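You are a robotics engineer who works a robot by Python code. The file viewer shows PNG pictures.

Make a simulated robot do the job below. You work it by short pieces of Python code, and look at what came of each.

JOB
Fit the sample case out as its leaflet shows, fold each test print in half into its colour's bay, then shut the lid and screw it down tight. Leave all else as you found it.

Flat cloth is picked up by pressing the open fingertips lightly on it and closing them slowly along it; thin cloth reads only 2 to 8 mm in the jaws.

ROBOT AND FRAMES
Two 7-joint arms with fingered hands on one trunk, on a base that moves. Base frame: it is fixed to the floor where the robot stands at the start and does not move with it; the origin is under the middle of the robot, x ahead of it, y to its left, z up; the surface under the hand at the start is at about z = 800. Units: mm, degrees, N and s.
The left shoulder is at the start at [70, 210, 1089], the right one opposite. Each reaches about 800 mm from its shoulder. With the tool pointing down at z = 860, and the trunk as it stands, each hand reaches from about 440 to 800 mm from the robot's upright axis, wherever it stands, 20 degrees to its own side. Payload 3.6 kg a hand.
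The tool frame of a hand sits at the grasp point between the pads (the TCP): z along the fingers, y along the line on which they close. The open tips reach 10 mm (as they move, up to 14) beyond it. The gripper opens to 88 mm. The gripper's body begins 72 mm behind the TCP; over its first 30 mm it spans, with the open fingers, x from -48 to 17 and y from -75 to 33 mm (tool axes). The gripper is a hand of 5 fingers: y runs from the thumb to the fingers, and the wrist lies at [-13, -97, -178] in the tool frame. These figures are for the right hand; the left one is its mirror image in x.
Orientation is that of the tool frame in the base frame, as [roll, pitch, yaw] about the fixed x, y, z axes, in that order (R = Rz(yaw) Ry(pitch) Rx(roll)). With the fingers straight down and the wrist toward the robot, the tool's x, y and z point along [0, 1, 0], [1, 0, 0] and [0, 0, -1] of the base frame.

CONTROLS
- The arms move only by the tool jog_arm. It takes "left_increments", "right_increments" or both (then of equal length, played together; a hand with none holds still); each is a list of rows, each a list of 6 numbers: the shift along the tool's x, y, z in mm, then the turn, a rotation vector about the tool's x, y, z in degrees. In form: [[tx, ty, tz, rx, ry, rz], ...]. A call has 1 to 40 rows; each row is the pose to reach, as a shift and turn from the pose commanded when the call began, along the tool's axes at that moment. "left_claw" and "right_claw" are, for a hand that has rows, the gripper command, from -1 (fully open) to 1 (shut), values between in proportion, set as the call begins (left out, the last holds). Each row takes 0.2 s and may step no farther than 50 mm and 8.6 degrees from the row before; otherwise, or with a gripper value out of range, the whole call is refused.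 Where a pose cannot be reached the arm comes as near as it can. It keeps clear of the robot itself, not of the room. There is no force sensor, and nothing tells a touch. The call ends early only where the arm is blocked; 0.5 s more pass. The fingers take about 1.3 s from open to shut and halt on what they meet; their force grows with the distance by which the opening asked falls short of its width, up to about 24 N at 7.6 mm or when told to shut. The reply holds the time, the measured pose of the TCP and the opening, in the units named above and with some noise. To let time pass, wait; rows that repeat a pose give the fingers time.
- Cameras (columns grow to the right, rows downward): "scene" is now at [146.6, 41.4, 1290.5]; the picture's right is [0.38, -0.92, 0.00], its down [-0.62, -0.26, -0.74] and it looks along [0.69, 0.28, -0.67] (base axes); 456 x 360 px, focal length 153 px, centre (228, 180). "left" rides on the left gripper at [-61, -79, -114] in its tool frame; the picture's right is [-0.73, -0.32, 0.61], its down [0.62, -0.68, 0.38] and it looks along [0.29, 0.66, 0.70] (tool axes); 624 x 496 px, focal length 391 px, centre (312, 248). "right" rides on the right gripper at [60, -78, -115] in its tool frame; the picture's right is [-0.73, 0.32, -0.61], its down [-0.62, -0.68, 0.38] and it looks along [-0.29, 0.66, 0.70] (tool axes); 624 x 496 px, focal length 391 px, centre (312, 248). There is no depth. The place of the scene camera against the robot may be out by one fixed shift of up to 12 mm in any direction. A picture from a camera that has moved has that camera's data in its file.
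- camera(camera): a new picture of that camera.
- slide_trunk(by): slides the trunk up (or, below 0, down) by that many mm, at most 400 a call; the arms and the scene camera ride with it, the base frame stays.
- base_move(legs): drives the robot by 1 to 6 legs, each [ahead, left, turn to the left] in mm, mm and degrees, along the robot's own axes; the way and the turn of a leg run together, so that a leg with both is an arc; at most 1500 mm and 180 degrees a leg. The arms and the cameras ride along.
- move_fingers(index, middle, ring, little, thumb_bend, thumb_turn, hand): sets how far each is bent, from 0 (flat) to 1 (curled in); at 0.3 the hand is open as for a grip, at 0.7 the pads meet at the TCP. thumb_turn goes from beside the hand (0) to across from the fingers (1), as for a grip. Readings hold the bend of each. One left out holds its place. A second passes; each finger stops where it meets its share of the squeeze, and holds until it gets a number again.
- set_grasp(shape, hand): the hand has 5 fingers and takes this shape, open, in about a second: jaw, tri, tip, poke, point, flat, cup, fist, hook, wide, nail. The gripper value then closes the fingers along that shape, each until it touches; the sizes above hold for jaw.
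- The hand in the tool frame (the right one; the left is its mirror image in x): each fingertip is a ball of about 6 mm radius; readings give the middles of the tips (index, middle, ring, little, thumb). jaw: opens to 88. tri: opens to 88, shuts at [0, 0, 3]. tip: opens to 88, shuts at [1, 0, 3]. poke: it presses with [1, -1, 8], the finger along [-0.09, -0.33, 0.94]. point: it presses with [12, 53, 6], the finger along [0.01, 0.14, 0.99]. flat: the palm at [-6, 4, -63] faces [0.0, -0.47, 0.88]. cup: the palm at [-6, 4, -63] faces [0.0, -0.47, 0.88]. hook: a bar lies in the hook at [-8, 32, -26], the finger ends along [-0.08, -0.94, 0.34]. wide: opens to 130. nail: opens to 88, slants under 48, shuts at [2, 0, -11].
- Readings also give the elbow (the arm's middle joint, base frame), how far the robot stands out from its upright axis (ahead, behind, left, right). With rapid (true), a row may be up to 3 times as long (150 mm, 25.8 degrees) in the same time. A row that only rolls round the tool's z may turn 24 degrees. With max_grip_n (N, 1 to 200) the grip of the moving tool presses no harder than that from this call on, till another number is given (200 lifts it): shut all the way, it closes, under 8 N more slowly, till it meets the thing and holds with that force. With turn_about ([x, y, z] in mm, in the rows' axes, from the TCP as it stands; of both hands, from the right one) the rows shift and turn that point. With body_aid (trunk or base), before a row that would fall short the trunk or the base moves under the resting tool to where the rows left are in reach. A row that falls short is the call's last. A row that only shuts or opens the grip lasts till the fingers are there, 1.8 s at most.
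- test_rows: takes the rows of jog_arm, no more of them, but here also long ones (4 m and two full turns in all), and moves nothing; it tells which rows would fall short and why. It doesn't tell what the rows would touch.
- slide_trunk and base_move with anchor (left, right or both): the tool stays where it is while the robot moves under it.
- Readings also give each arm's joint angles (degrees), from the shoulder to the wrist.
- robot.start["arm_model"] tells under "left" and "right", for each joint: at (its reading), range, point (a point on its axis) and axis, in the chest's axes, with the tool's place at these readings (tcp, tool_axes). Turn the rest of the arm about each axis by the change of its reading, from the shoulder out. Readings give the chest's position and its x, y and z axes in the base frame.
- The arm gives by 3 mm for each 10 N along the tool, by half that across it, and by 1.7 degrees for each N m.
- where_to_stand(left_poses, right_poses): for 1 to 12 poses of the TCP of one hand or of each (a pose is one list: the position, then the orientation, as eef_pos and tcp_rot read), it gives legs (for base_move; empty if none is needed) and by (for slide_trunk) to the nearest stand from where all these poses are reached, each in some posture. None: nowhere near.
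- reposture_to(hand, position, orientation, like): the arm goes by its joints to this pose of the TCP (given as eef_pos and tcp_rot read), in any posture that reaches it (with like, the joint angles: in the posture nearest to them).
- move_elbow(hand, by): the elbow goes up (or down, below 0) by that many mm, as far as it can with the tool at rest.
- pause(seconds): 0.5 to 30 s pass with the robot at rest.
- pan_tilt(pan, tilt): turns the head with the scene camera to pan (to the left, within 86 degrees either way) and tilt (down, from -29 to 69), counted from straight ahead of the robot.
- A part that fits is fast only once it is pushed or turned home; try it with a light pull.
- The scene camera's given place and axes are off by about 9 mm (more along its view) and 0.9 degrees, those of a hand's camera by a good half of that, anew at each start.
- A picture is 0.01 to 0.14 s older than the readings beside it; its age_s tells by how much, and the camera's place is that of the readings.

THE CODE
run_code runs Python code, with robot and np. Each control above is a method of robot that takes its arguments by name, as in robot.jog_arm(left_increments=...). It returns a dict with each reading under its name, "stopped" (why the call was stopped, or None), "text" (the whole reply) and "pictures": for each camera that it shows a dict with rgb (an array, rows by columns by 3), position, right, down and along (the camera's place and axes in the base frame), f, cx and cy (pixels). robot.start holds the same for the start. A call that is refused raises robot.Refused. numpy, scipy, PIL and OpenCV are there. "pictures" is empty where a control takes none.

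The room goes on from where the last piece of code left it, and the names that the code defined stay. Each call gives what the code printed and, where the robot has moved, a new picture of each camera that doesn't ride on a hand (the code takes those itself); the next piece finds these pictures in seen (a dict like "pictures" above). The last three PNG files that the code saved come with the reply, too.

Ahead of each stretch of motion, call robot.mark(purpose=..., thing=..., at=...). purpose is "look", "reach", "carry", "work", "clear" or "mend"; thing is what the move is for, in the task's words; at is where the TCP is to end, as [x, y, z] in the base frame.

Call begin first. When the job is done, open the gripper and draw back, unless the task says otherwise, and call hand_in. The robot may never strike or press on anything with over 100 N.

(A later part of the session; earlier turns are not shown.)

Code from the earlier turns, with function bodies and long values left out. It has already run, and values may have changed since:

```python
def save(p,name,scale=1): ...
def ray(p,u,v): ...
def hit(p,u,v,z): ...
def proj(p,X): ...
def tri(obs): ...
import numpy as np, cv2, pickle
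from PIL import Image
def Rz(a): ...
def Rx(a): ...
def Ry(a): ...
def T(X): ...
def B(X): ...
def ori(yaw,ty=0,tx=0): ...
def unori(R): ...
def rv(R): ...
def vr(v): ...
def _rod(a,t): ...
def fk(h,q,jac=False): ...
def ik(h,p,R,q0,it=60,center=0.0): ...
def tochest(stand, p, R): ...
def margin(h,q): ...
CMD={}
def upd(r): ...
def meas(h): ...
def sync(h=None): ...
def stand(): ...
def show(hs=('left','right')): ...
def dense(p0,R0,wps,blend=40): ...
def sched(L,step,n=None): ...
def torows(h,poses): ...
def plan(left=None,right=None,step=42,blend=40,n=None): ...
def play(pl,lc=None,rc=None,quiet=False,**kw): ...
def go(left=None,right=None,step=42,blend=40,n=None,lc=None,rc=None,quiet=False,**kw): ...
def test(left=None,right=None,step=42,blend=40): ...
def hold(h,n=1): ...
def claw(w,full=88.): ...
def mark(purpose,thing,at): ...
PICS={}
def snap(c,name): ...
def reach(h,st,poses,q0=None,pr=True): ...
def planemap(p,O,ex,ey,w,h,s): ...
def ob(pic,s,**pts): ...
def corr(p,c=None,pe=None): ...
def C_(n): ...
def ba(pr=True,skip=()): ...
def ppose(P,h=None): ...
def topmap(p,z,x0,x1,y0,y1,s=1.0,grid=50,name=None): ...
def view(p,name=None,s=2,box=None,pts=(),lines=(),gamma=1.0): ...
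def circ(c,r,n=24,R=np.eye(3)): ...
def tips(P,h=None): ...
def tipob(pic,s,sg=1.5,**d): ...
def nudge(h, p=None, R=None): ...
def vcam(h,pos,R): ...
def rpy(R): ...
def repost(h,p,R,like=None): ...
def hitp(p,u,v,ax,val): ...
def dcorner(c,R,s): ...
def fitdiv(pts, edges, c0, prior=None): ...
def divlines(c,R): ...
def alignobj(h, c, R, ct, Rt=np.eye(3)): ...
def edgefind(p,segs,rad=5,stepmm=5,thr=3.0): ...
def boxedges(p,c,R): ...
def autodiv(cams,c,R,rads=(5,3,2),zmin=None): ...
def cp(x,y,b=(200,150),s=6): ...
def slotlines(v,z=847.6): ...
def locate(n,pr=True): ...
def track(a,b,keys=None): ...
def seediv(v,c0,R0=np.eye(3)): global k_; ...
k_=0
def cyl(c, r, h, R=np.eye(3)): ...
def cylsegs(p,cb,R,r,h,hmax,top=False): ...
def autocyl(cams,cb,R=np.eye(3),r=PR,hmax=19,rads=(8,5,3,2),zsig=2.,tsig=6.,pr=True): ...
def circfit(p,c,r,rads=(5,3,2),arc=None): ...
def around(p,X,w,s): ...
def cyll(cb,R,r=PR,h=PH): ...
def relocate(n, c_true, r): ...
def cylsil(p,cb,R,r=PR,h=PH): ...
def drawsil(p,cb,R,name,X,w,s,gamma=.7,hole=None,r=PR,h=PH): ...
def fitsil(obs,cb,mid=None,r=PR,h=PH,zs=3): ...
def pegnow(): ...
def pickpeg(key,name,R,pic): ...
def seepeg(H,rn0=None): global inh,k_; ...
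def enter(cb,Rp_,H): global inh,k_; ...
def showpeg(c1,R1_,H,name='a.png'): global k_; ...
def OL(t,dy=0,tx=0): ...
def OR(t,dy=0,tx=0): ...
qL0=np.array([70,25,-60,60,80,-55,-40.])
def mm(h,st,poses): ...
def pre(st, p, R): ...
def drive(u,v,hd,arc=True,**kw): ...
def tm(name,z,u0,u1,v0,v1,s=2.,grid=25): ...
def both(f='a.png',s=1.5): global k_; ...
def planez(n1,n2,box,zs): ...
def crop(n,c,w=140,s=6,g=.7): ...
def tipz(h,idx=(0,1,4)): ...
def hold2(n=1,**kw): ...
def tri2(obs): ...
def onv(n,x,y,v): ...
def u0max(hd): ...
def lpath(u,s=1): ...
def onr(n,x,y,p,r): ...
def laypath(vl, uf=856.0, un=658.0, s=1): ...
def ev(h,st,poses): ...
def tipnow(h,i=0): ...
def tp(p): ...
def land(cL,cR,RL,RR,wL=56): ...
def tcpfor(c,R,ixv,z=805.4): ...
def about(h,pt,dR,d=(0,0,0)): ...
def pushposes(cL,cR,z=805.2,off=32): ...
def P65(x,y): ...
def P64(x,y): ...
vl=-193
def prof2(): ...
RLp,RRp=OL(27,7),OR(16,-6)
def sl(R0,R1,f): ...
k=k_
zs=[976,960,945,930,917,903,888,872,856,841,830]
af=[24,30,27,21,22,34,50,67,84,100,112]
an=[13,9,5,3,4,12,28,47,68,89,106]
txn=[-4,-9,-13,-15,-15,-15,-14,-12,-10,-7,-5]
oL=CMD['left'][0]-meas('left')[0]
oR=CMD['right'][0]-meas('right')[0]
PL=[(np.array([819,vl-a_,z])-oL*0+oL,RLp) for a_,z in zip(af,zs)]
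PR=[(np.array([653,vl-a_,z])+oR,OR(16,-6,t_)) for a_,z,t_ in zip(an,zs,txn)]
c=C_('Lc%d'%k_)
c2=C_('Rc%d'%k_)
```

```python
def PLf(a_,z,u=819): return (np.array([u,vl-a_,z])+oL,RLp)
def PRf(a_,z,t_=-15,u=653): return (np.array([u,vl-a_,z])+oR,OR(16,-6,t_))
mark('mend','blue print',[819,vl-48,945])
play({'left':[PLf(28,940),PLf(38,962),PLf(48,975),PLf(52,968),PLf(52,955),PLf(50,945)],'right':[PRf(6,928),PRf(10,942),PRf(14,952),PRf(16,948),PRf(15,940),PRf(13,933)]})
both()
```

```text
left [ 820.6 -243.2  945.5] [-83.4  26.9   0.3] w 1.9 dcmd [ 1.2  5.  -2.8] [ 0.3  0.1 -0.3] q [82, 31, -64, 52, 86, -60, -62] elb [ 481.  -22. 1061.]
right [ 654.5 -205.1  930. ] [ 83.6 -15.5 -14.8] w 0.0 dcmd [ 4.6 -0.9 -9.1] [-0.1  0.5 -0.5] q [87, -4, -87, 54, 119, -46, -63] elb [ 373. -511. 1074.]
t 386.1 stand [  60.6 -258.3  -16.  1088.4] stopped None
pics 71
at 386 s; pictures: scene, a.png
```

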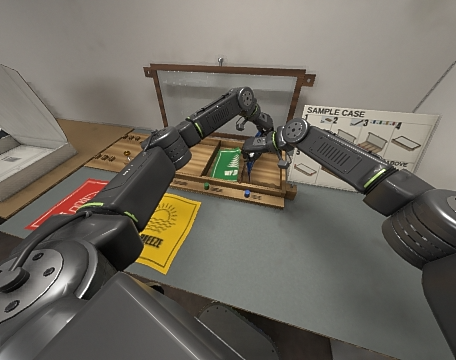

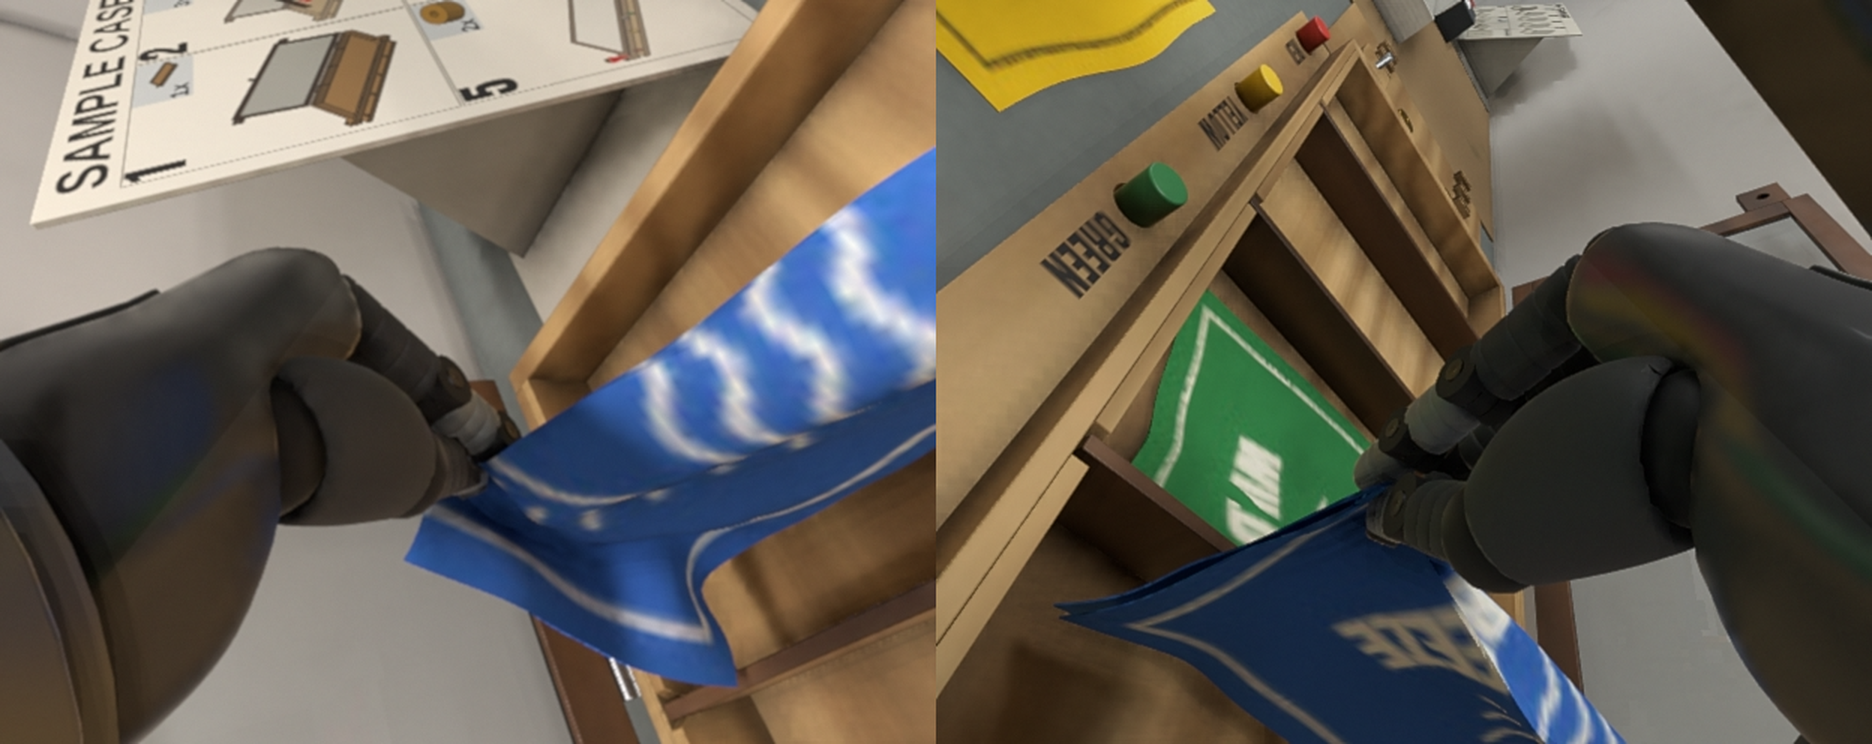

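```python
c=C_('Lc%d'%k_)
for z in [830,840,850,860]: print(z,np.round(hit(c,737/1.5,686/1.5,z)),np.round(hit(c,702/1.5,590/1.5,z)),np.round(hit(c,800/1.5,520/1.5,z)),np.round(hit(c,930/1.5,452/1.5,z)))
for z in [940,950,960]: print(z,np.round(hit(c,405/1.5,558/1.5,z)))
view(c,'a.png',4,box=(260,280,560,490),gamma=.7,lines=[[(897,-193,847.6),(750,-193,847.6)],[(897,-187,847.6),(750,-187,847.6)]])
```

```text
830 [ 880. -190.  830.] [ 874. -223.  830.] [ 822. -225.  830.] [ 777. -222.  830.]
840 [ 872. -189.  840.] [ 865. -221.  840.] [ 816. -223.  840.] [ 773. -220.  840.]
850 [ 863. -189.  850.] [ 857. -218.  850.] [ 811. -220.  850.] [ 770. -217.  850.]
860 [ 854. -188.  860.] [ 849. -216.  860.] [ 805. -218.  860.] [ 766. -215.  860.]
940 [ 895. -257.  940.]
950 [ 873. -248.  950.]
960 [ 851. -239.  960.]
at 386 s; pictures: a.png
```

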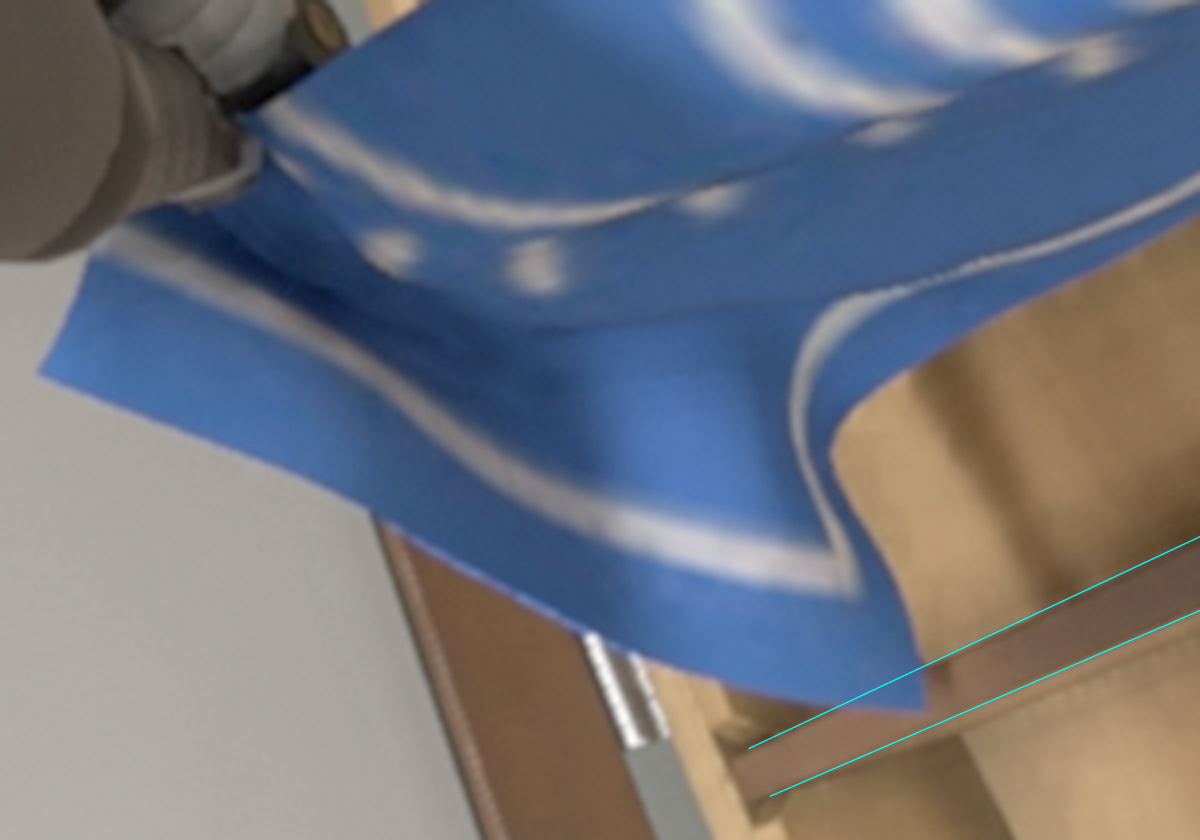

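```python
play({'left':[PLf(60,946),PLf(68,944),PLf(66,938)],'right':[PRf(13,933,u=656),PRf(13,933,u=657),PRf(12,931,u=656)]},quiet=True)
snap('left','La')
mark('work','blue print',[819,vl-112,830])
view(C_('La'),'a.png',2,gamma=.8)
```

```text
at 388 s; pictures: scene, a.png
```

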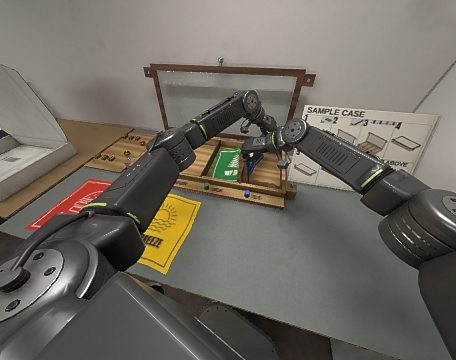

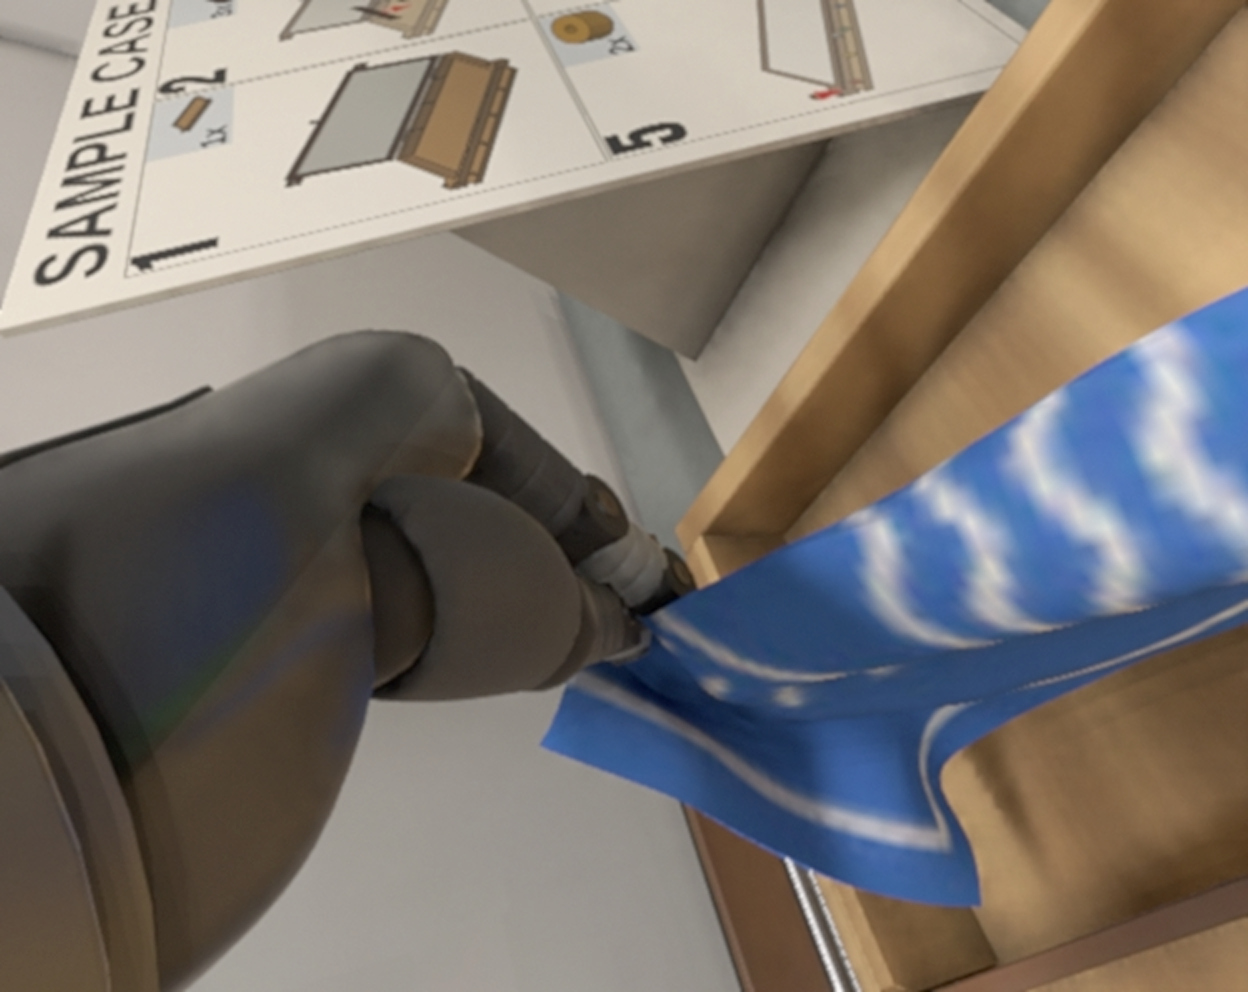

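```python
oR=CMD['right'][0]-meas('right')[0]; oL=CMD['left'][0]-meas('left')[0]
PL=[PLf(*x) for x in [(54,932),(44,926),(41,917),(47,904),(60,888),(75,872),(90,856),(104,842),(116,831)]]
PR=[PRf(*x) for x in [(9,925),(6,918),(5,911),(12,900),(28,887,-14),(47,872,-12),(68,856,-10),(89,842,-7),(107,831,-5)]]
play({'left':PL,'right':PR})
both()
view(C_('Sc%d'%k_),'b.png',7,box=(190,100,320,210))
```

```text
left [ 819.8 -307.1  831. ] [-83.5  26.7   0.2] w 2.0 dcmd [ 1.2  8.9 -3.4] [ 0.1  0.3 -0.4] q [73, 19, -64, 40, 82, -48, -66] elb [ 481.  -81. 1012.]
right [ 650.9 -299.6  829. ] [ 83.7 -15.4  -4.9] w 0.0 dcmd [ 0.2 -0.9 -9.9] [-0.   0.6 -0.3] q [82, 4, -94, 57, 114, -45, -66] elb [ 356. -560. 1042.]
t 390.0 stand [  59.5 -258.8  -15.9 1087.9] stopped None
pics 72
at 390 s; pictures: scene, a.png, b.png
```

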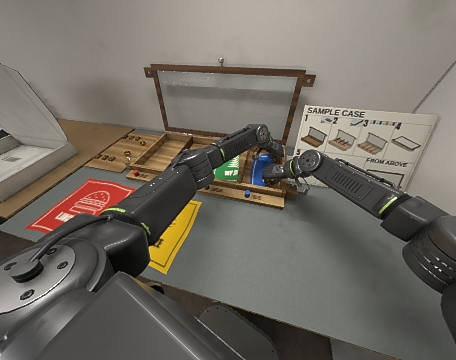

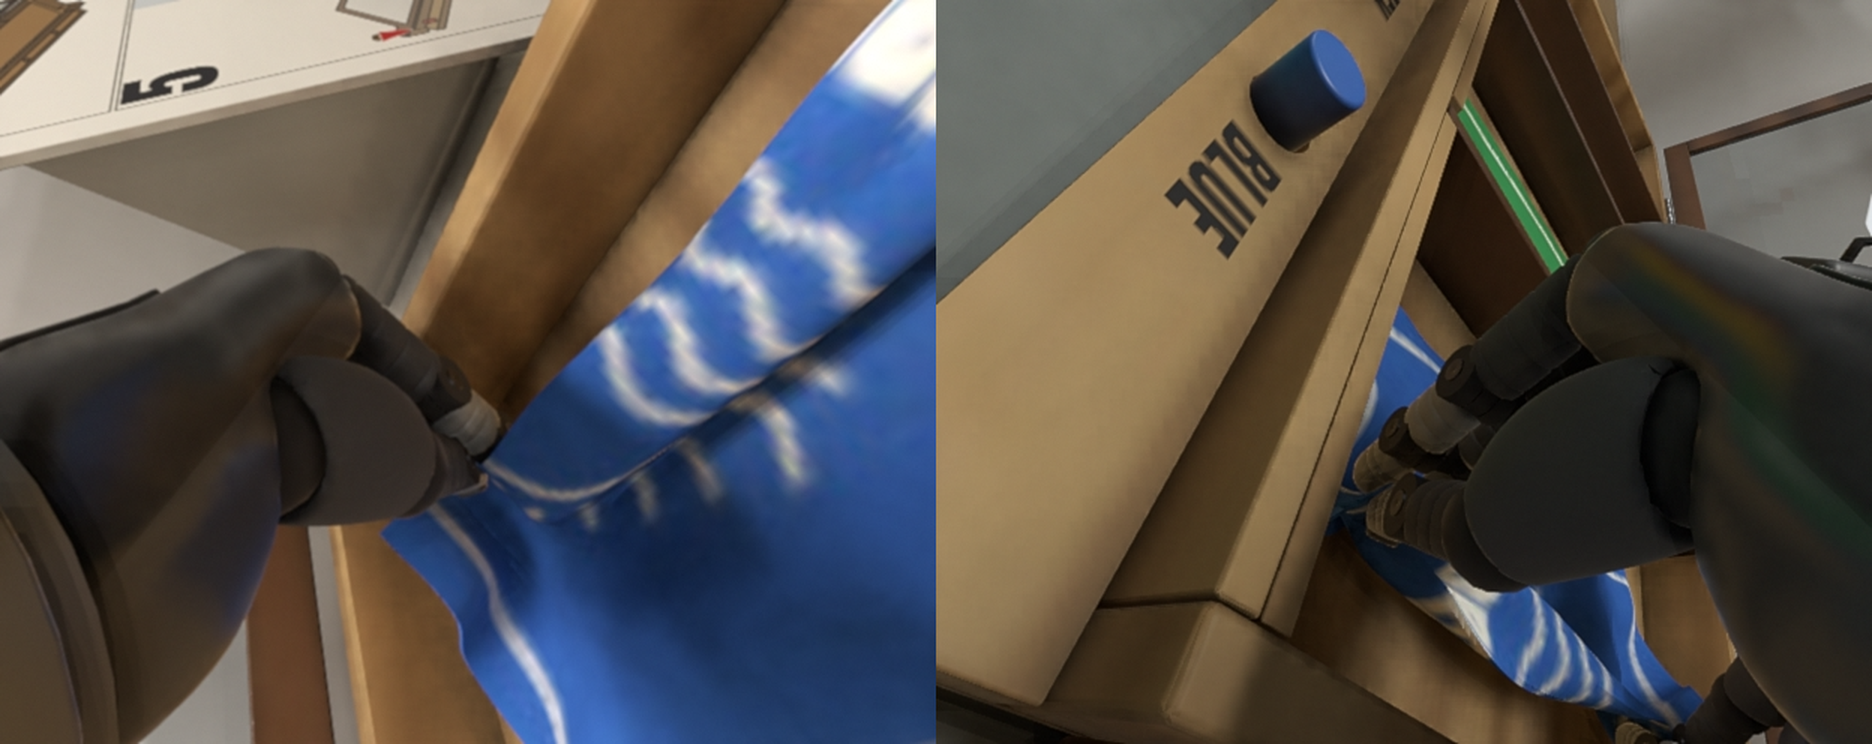

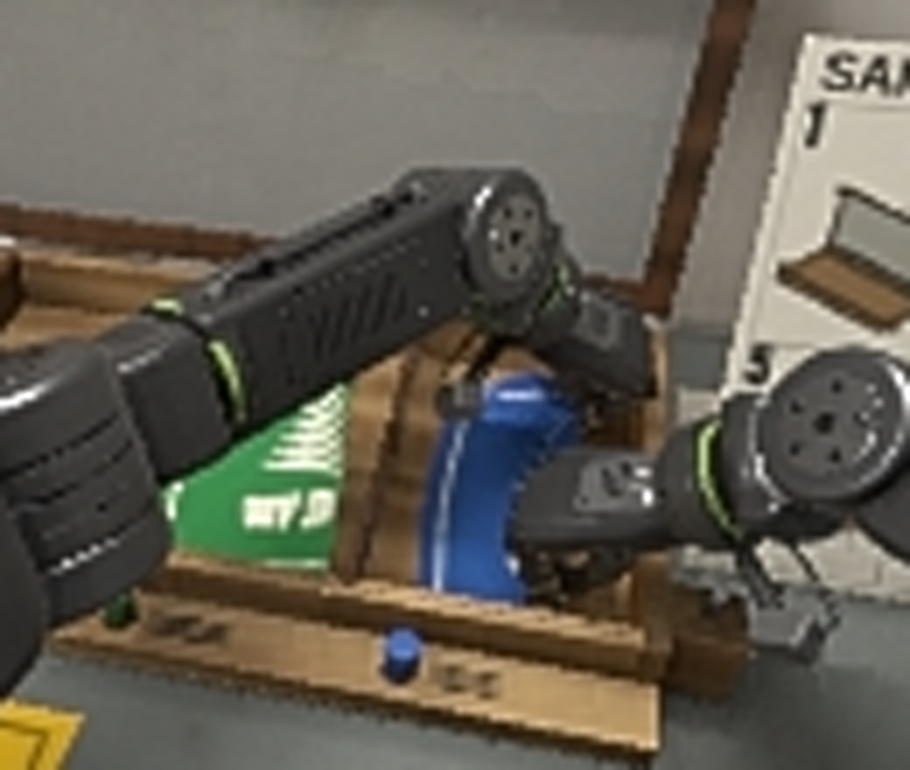

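```python
mark('clear','blue print',[810,vl-100,950])
pl,Rl=CMD['left']; pr,Rr_=CMD['right']
PL=[(pl+d,Rl) for d in np.array([[0,0,0],[0,0,0],[0,-1,2],[0,-3,10],[0,-6,24],[0,-8,45],[-3,-4,75],[-8,8,105],[-12,20,125]],float)]
PR=[(pr+d,Rr_) for d in np.array([[0,0,0],[0,0,0],[0,-2,2],[0,-5,10],[0,-9,24],[0,-12,45],[-6,-14,75],[-20,-18,105],[-38,-24,125]],float)]
play({'left':PL,'right':PR},lc=claw(38),rc=claw(42))
both()
view(C_('Sc%d'%k_),'b.png',7,box=(190,100,320,210))
```

```text
left [ 807. -290.  956.] [-83.6  26.7   0.5] w 37.3 dcmd [ 0.4  6.1 -3.4] [ 0.4  0.3 -0.4] q [83, 28, -66, 55, 82, -60, -54] elb [ 486.  -41. 1065.]
right [ 613.3 -325.2  958.1] [ 83.6 -15.2  -4.8] w 41.3 dcmd [ 0.6 -2.5 -5.8] [-0.1  0.8 -0.5] q [97, 16, -93, 77, 117, -50, -52] elb [ 337. -616. 1122.]
t 393.7 stand [  59.  -258.5  -16.  1087.8] stopped None
pics 73
at 394 s; pictures: scene, a.png, b.png
```

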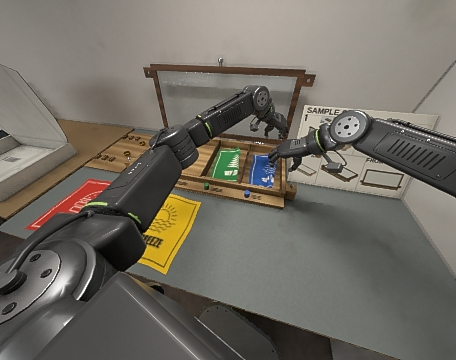

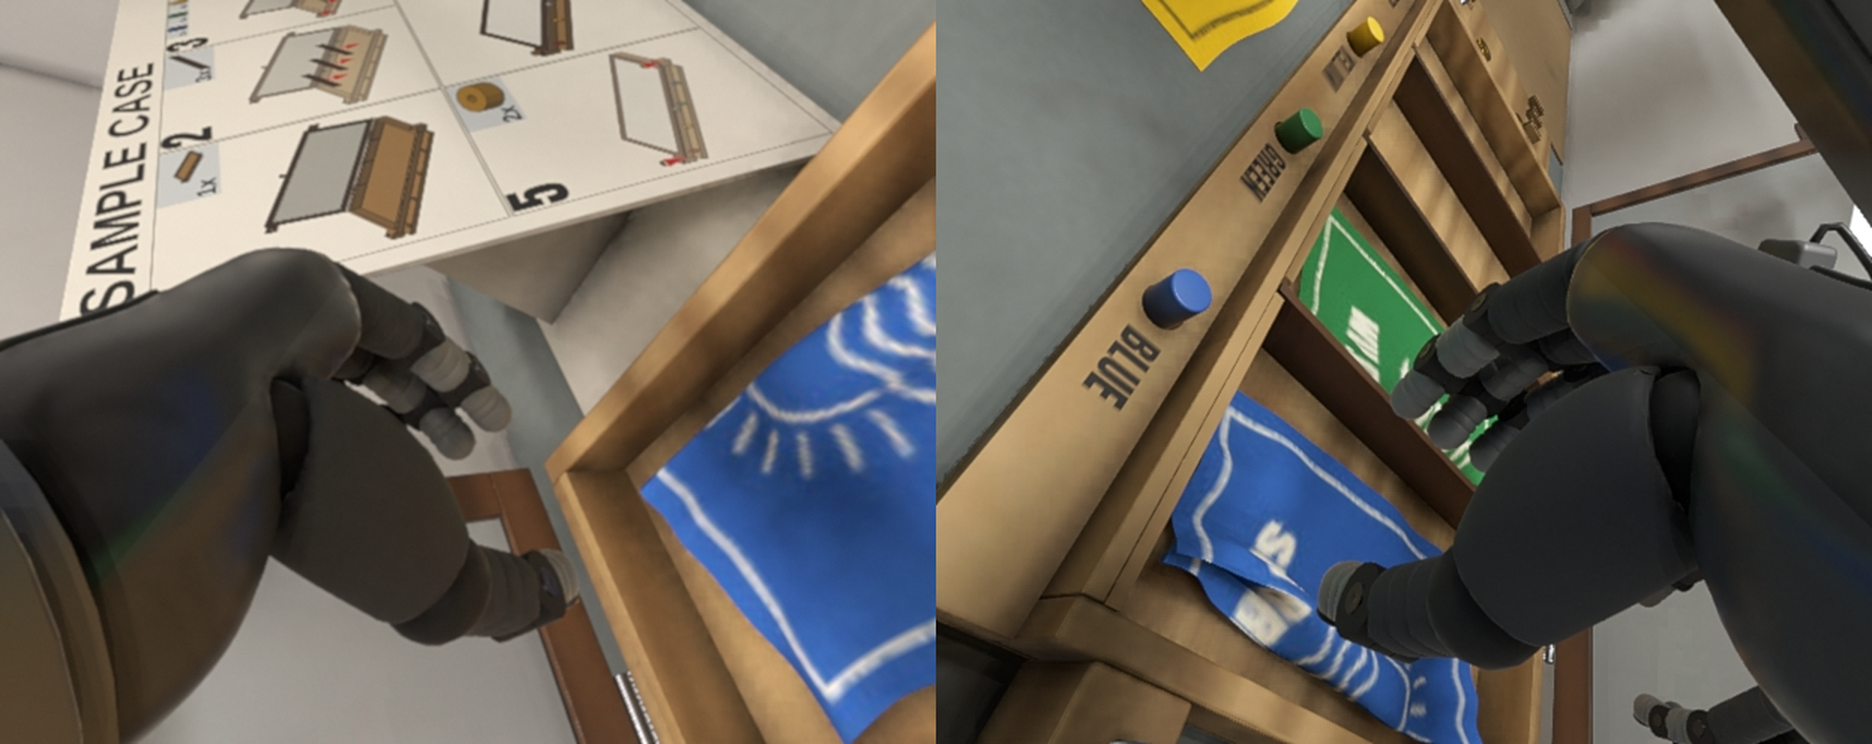

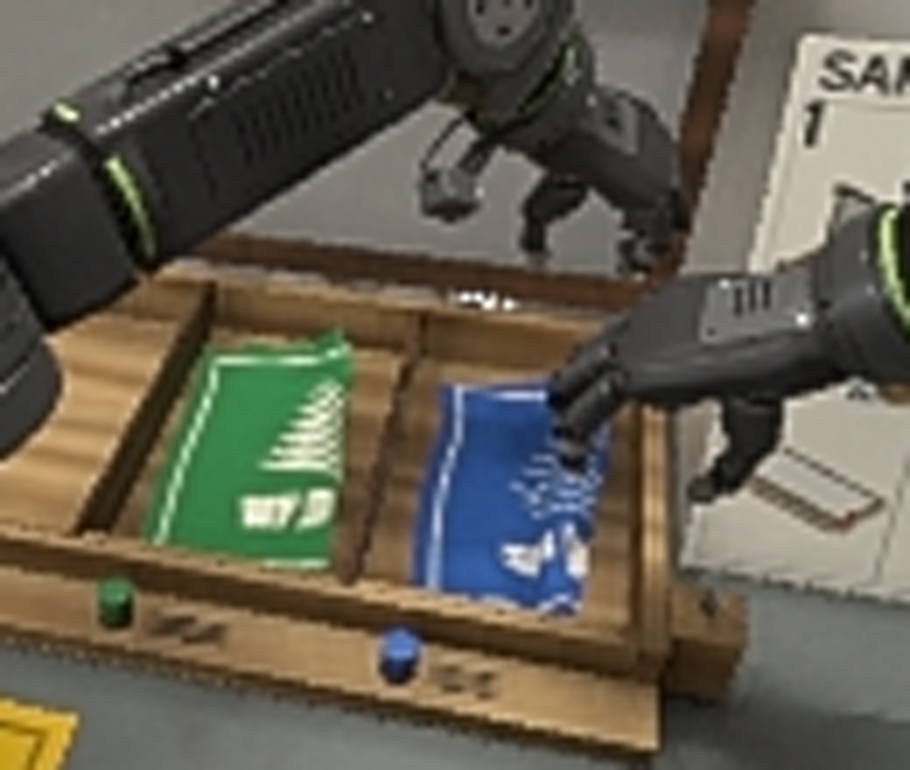

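```python
a=tm('Lc73',811,600,910,-370,-170,s=3.,grid=25)
b=tm('Rc73',811,600,910,-370,-170,s=3.,grid=25)
Image.fromarray(np.hstack([a,b])).save('a.png')
view(C_('Rc73'),'b.png',4,box=(130,240,400,496),gamma=.7)
```

```text
at 394 s; pictures: a.png, b.png
```

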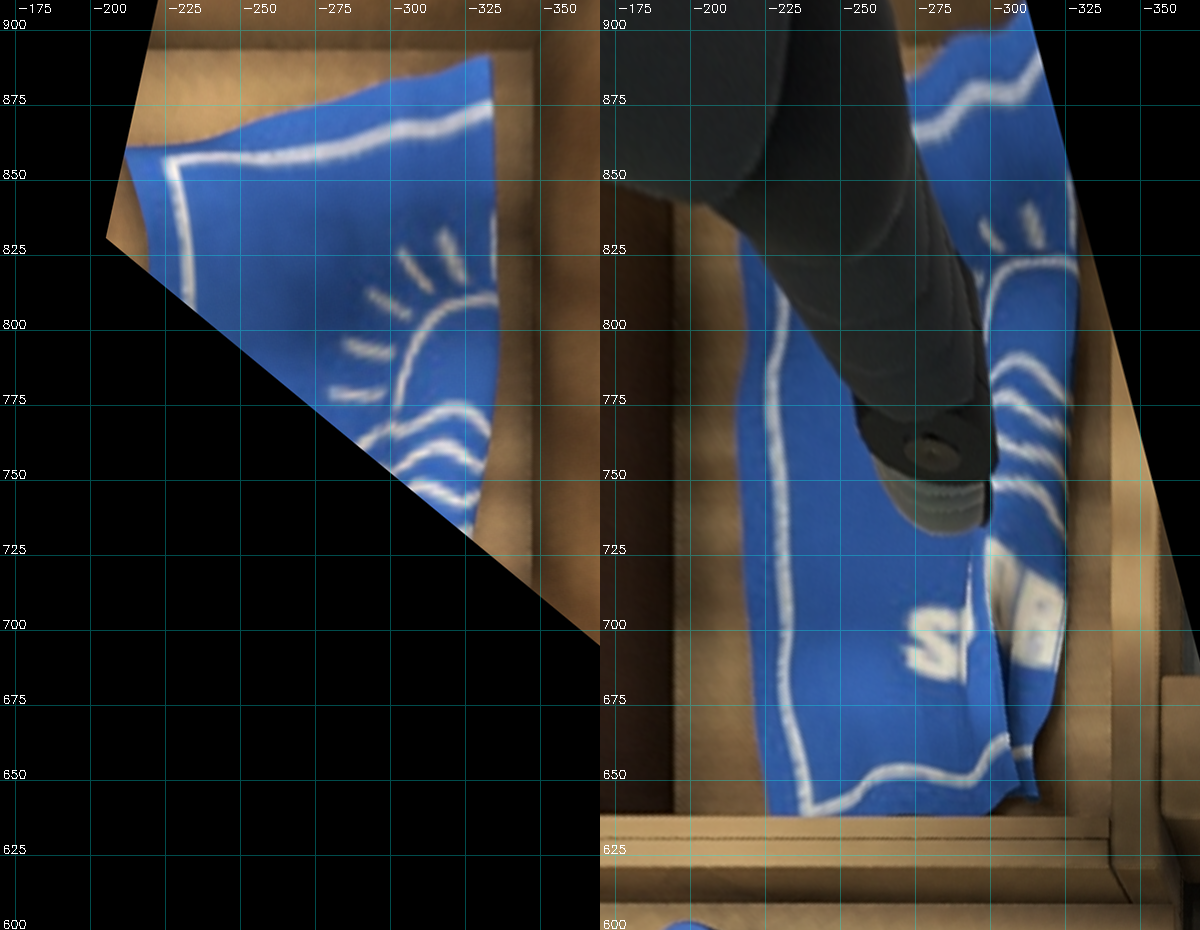

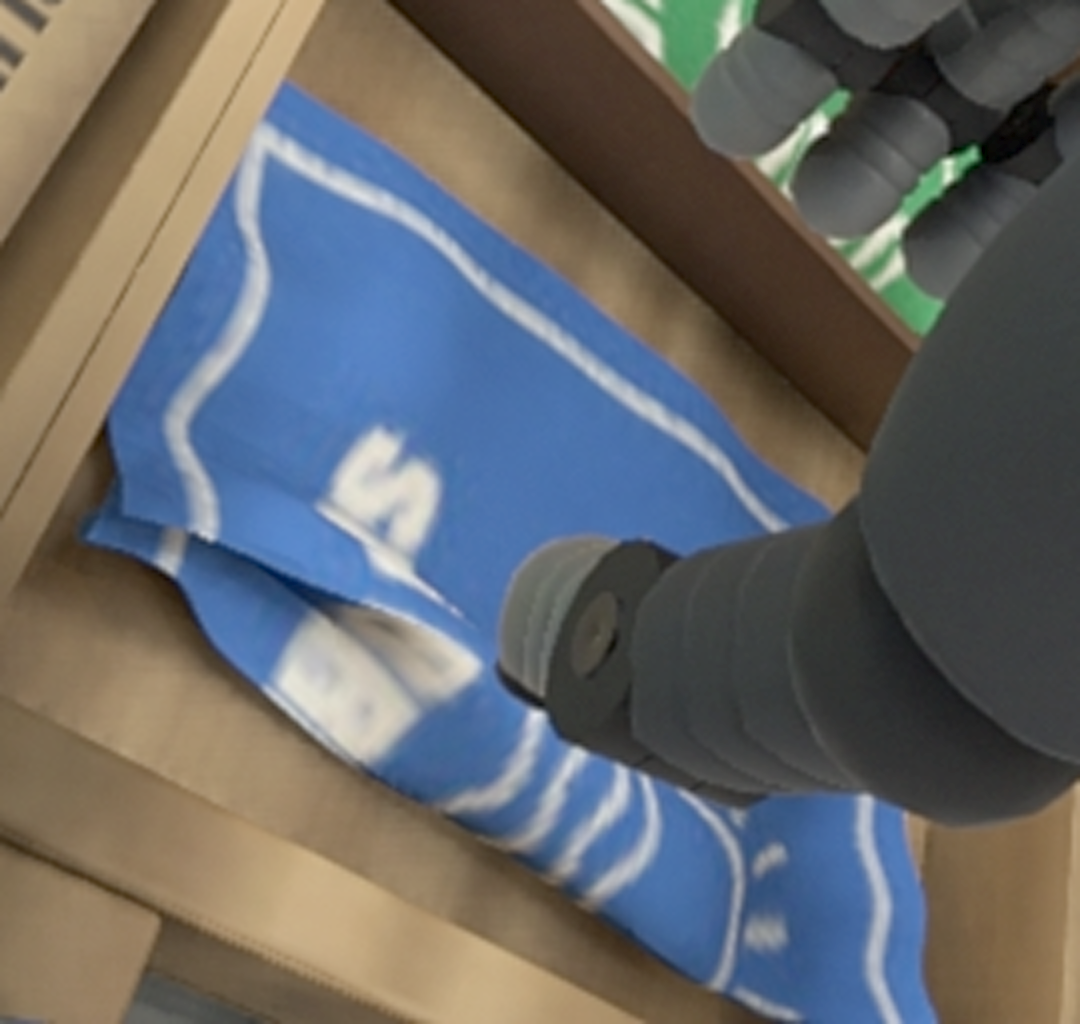

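```python
mark('reach','green print',[835,-110,935])
oL=CMD['left'][0]-meas('left')[0]; oR=CMD['right'][0]-meas('right')[0]
go(left=[(np.array([835,-100,935.])+oL,OL(27,14))],right=[(np.array([560,-260,950.])+oR,OR(13,-2))],step=40,rc=-1)
both()
a=tm('Lc%d'%k_,812,700,910,-200,0,s=4.,grid=25)
Image.fromarray(a).save('b.png')
```

```text
left [ 835.4 -102.6  936. ] [-76.3  26.7   0.6] w 37.3 dcmd [ 0.8  3.5 -2.4] [ 0.4  0.4 -0. ] q [78, 44, -59, 52, 88, -62, -69] elb [ 463.   47. 1056.]
right [ 559.5 -256.3  950.6] [ 87.5 -12.6   0.1] w 82.2 dcmd [ 0.1  1.2 -5.2] [-0.1  0.4 -0.5] q [102, 10, -98, 85, 113, -47, -38] elb [ 348. -584. 1148.]
t 396.2 stand [  60.  -257.7  -16.  1088.3] stopped None
pics 74
at 396 s; pictures: scene, a.png, b.png
```

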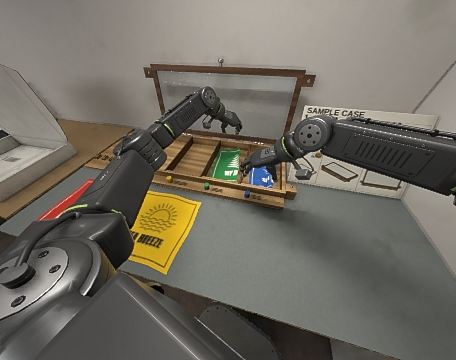

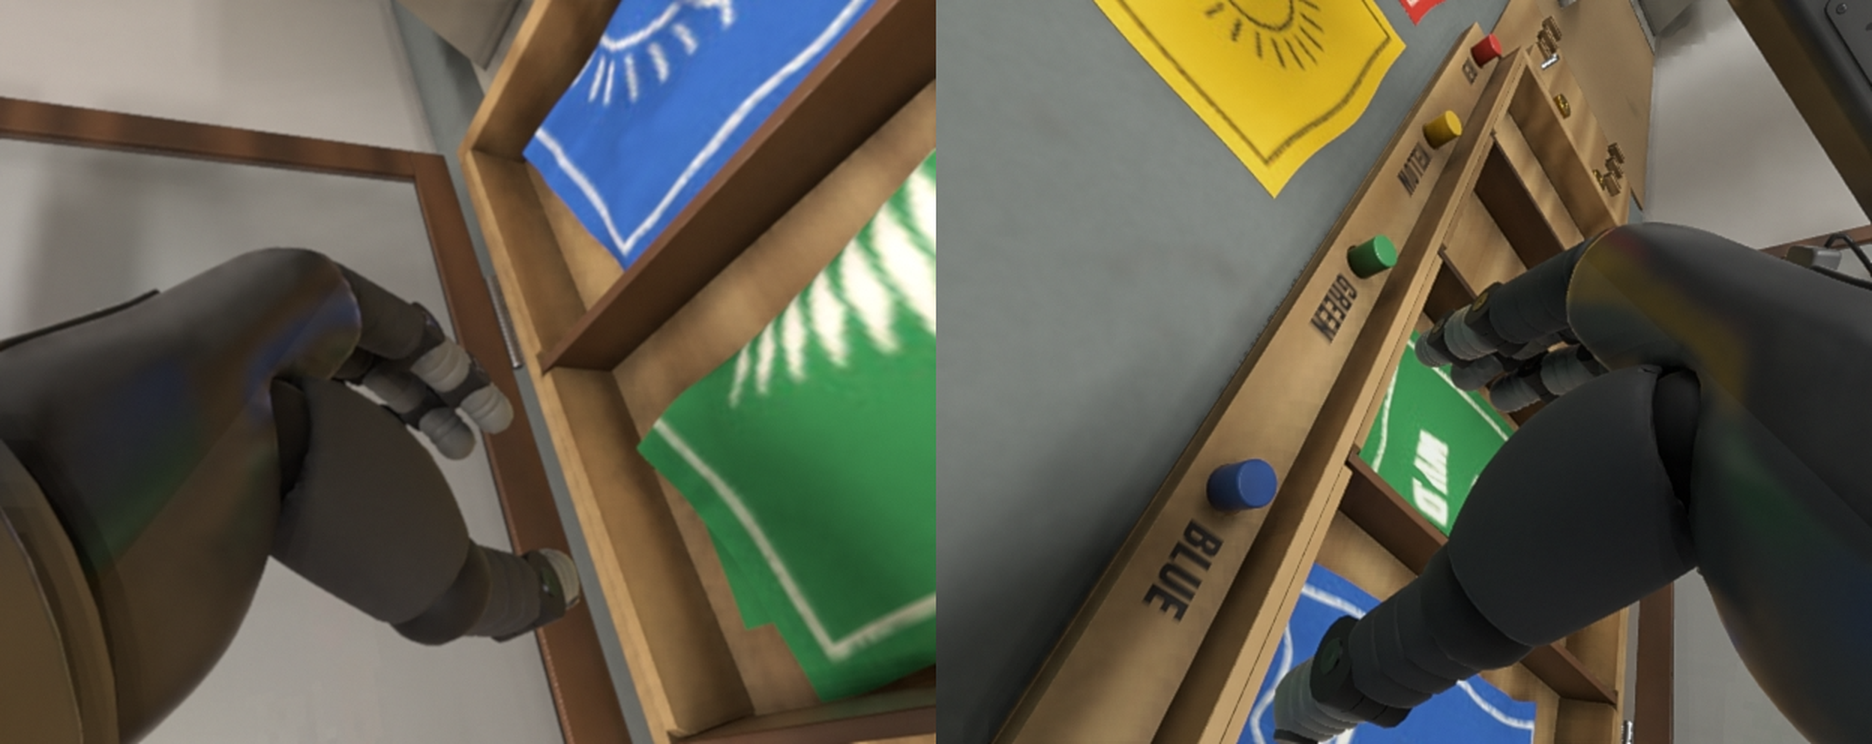

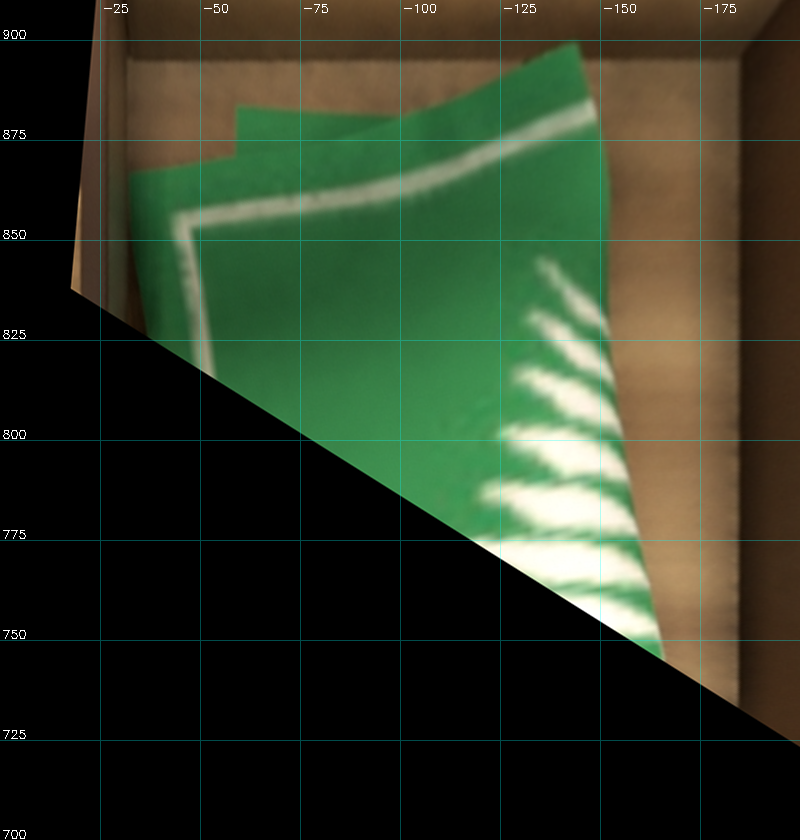

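```python
X=np.array([870,-137,838.])
ok=[]
for n in PICS:
    if n[0] in 'LR' and n[1]=='c' and 22<=int(n[2:])<=74:
        c=C_(n); px=proj(c,X); w=(X-c['position'])@c['along']
        if w>0 and 0<px[0]<624 and 0<px[1]<496 and w<420: ok.append((n,np.round(px).astype(int).tolist(),round(w)))
print(ok)
ims=[]
for n,px,w in ok[:8]:
    im=Image.fromarray(PICS[n]['rgb']).crop((px[0]-70,px[1]-70,px[0]+70,px[1]+70)).resize((420,420),Image.LANCZOS); ims.append(np.array(im))
while len(ims)<8: ims.append(np.zeros((420,420,3),np.uint8))
Image.fromarray(np.vstack([np.hstack(ims[:4]),np.hstack(ims[4:])])).save('a.png')
```

```text
[('Lc27', [485, 208], 245), ('Lc28', [294, 321], 160), ('Rc28', [505, 489], 252), ('Lc29', [458, 342], 196), ('Rc29', [388, 448], 313), ('Lc30', [316, 207], 167), ('Rc30', [387, 448], 313), ('Lc31', [251, 185], 159), ('Rc31', [386, 448], 315), ('Lc32', [337, 246], 211), ('Rc32', [508, 491], 382), ('Lc68', [578, 463], 211), ('Rc68', [332, 380], 386), ('Lc69', [578, 464], 211), ('Rc69', [331, 380], 386), ('Rc70', [378, 441], 330), ('Rc71', [361, 435], 341), ('Rc72', [488, 298], 359), ('Lc74', [428, 287], 240)]
at 396 s; pictures: a.png
```

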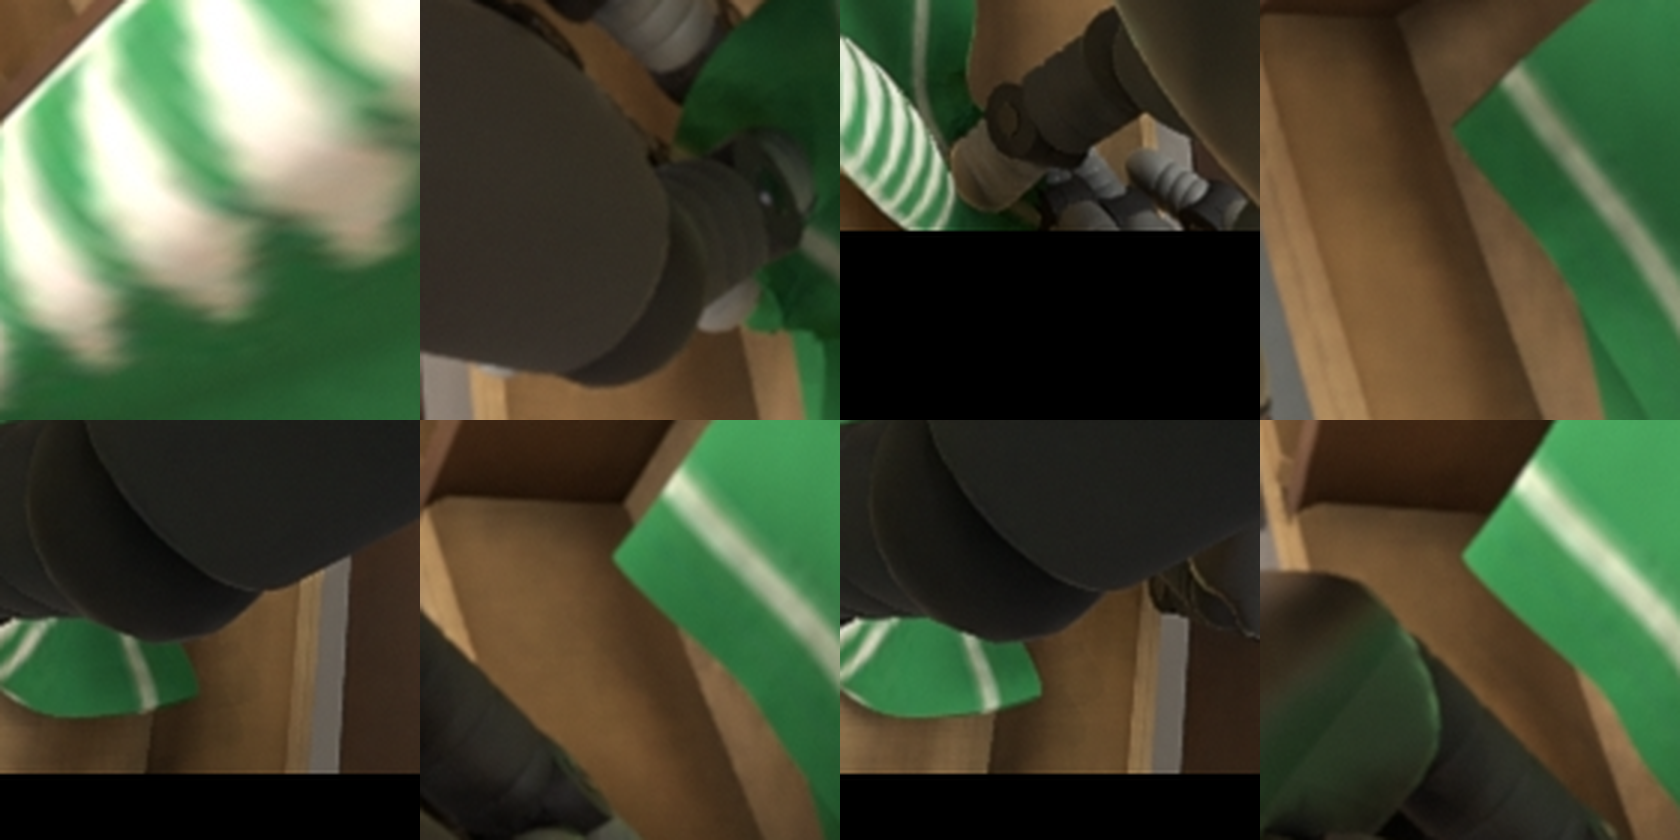

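```python
X1=tri2([('Lc29',(452,314.7)),('Lc30',(310.3,182.7)),('Lc31',(248.3,160.7))]); print(X1, proj(C_('Lc74'),X1))
c=C_('Lc74')
for z in (825,832,840): print(z,[np.round(hit(c,x/1.5,y/1.5,z)) for x,y in [(638,449),(660,413),(700,378),(750,345),(830,265),(935,150)]])
c2=C_('Sc73')
print(tri2([('Lc74',(425.3,299.3)),('Sc73',(190+340/7,100+330/7))]))
view(C_('Rc29'),'a.png',3,box=(250,300,520,496),gamma=.6)
view(C_('Lc74'),'b.png',4,box=(380,80,624,496),gamma=.7)
for (t,dy,tx) in [(27,14,0),(27,14,15),(27,18,20),(32,14,15)]:
    reach('left',(60,-258,-16,1088),[(np.array(p_),OL(t,dy,tx)) for p_ in [(858,-128,826),(858,-160,840)]],q0=qL0)
```

```text
[ 870.71 -150.92  835.37] [422.23 268.29]
825 [array([ 887., -137.,  825.]), array([ 868., -145.,  825.]), array([ 844., -146.,  825.]), array([ 819., -145.,  825.]), array([ 782., -150.,  825.]), array([ 743., -158.,  825.])]
832 [array([ 881., -134.,  832.]), array([ 863., -141.,  832.]), array([ 839., -143.,  832.]), array([ 816., -141.,  832.]), array([ 780., -147.,  832.]), array([ 742., -155.,  832.])]
840 [array([ 874., -131.,  840.]), array([ 857., -137.,  840.]), array([ 834., -139.,  840.]), array([ 811., -138.,  840.]), array([ 777., -143.,  840.]), array([ 741., -150.,  840.])]
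[ 880.95 -134.52  834.11]
   [ 858 -128  826] [-76.  27.   0.] q [70, 30, -52, 30, 87, -53, -85] e 0.0 0.0 m 28 elb [ 477.  -22. 1014.]
   [ 858 -160  840] [-76.  27.   0.] q [72, 28, -53, 33, 84, -53, -79] e 0.0 0.0 m 28 elb [ 479.  -32. 1017.]
   [ 858 -128  826] [-76.  27.  15.] q [76, 26, -64, 28, 75, -54, -68] e 0.0 0.0 m 26 elb [ 484.  -47. 1030.]
   [ 858 -160  840] [-76.  27.  15.] q [78, 23, -66, 28, 74, -55, -65] e 0.0 0.0 m 26 elb [ 487.  -64. 1038.]
   [ 858 -128  826] [-72.  27.  20.] q [78, 22, -68, 24, 69, -55, -60] e 0.0 0.0 m 22 elb [ 487.  -69. 1037.]
   [ 858 -160  840] [-72.  27.  20.] q [80, 18, -68, 20, 68, -56, -58] e 0.0 0.0 m 18 elb [ 488.  -94. 1047.]
   [ 858 -128  826] [-76.  32.  15.] q [73, 32, -66, 41, 70, -50, -60] e 0.0 0.0 m 31 elb [ 477.  -17. 1018.]
   [ 858 -160  840] [-76.  32.  15.] q [75, 29, -68, 41, 68, -51, -56] e 0.0 0.0 m 30 elb [ 482.  -34. 1026.]
at 396 s; pictures: a.png, b.png
```

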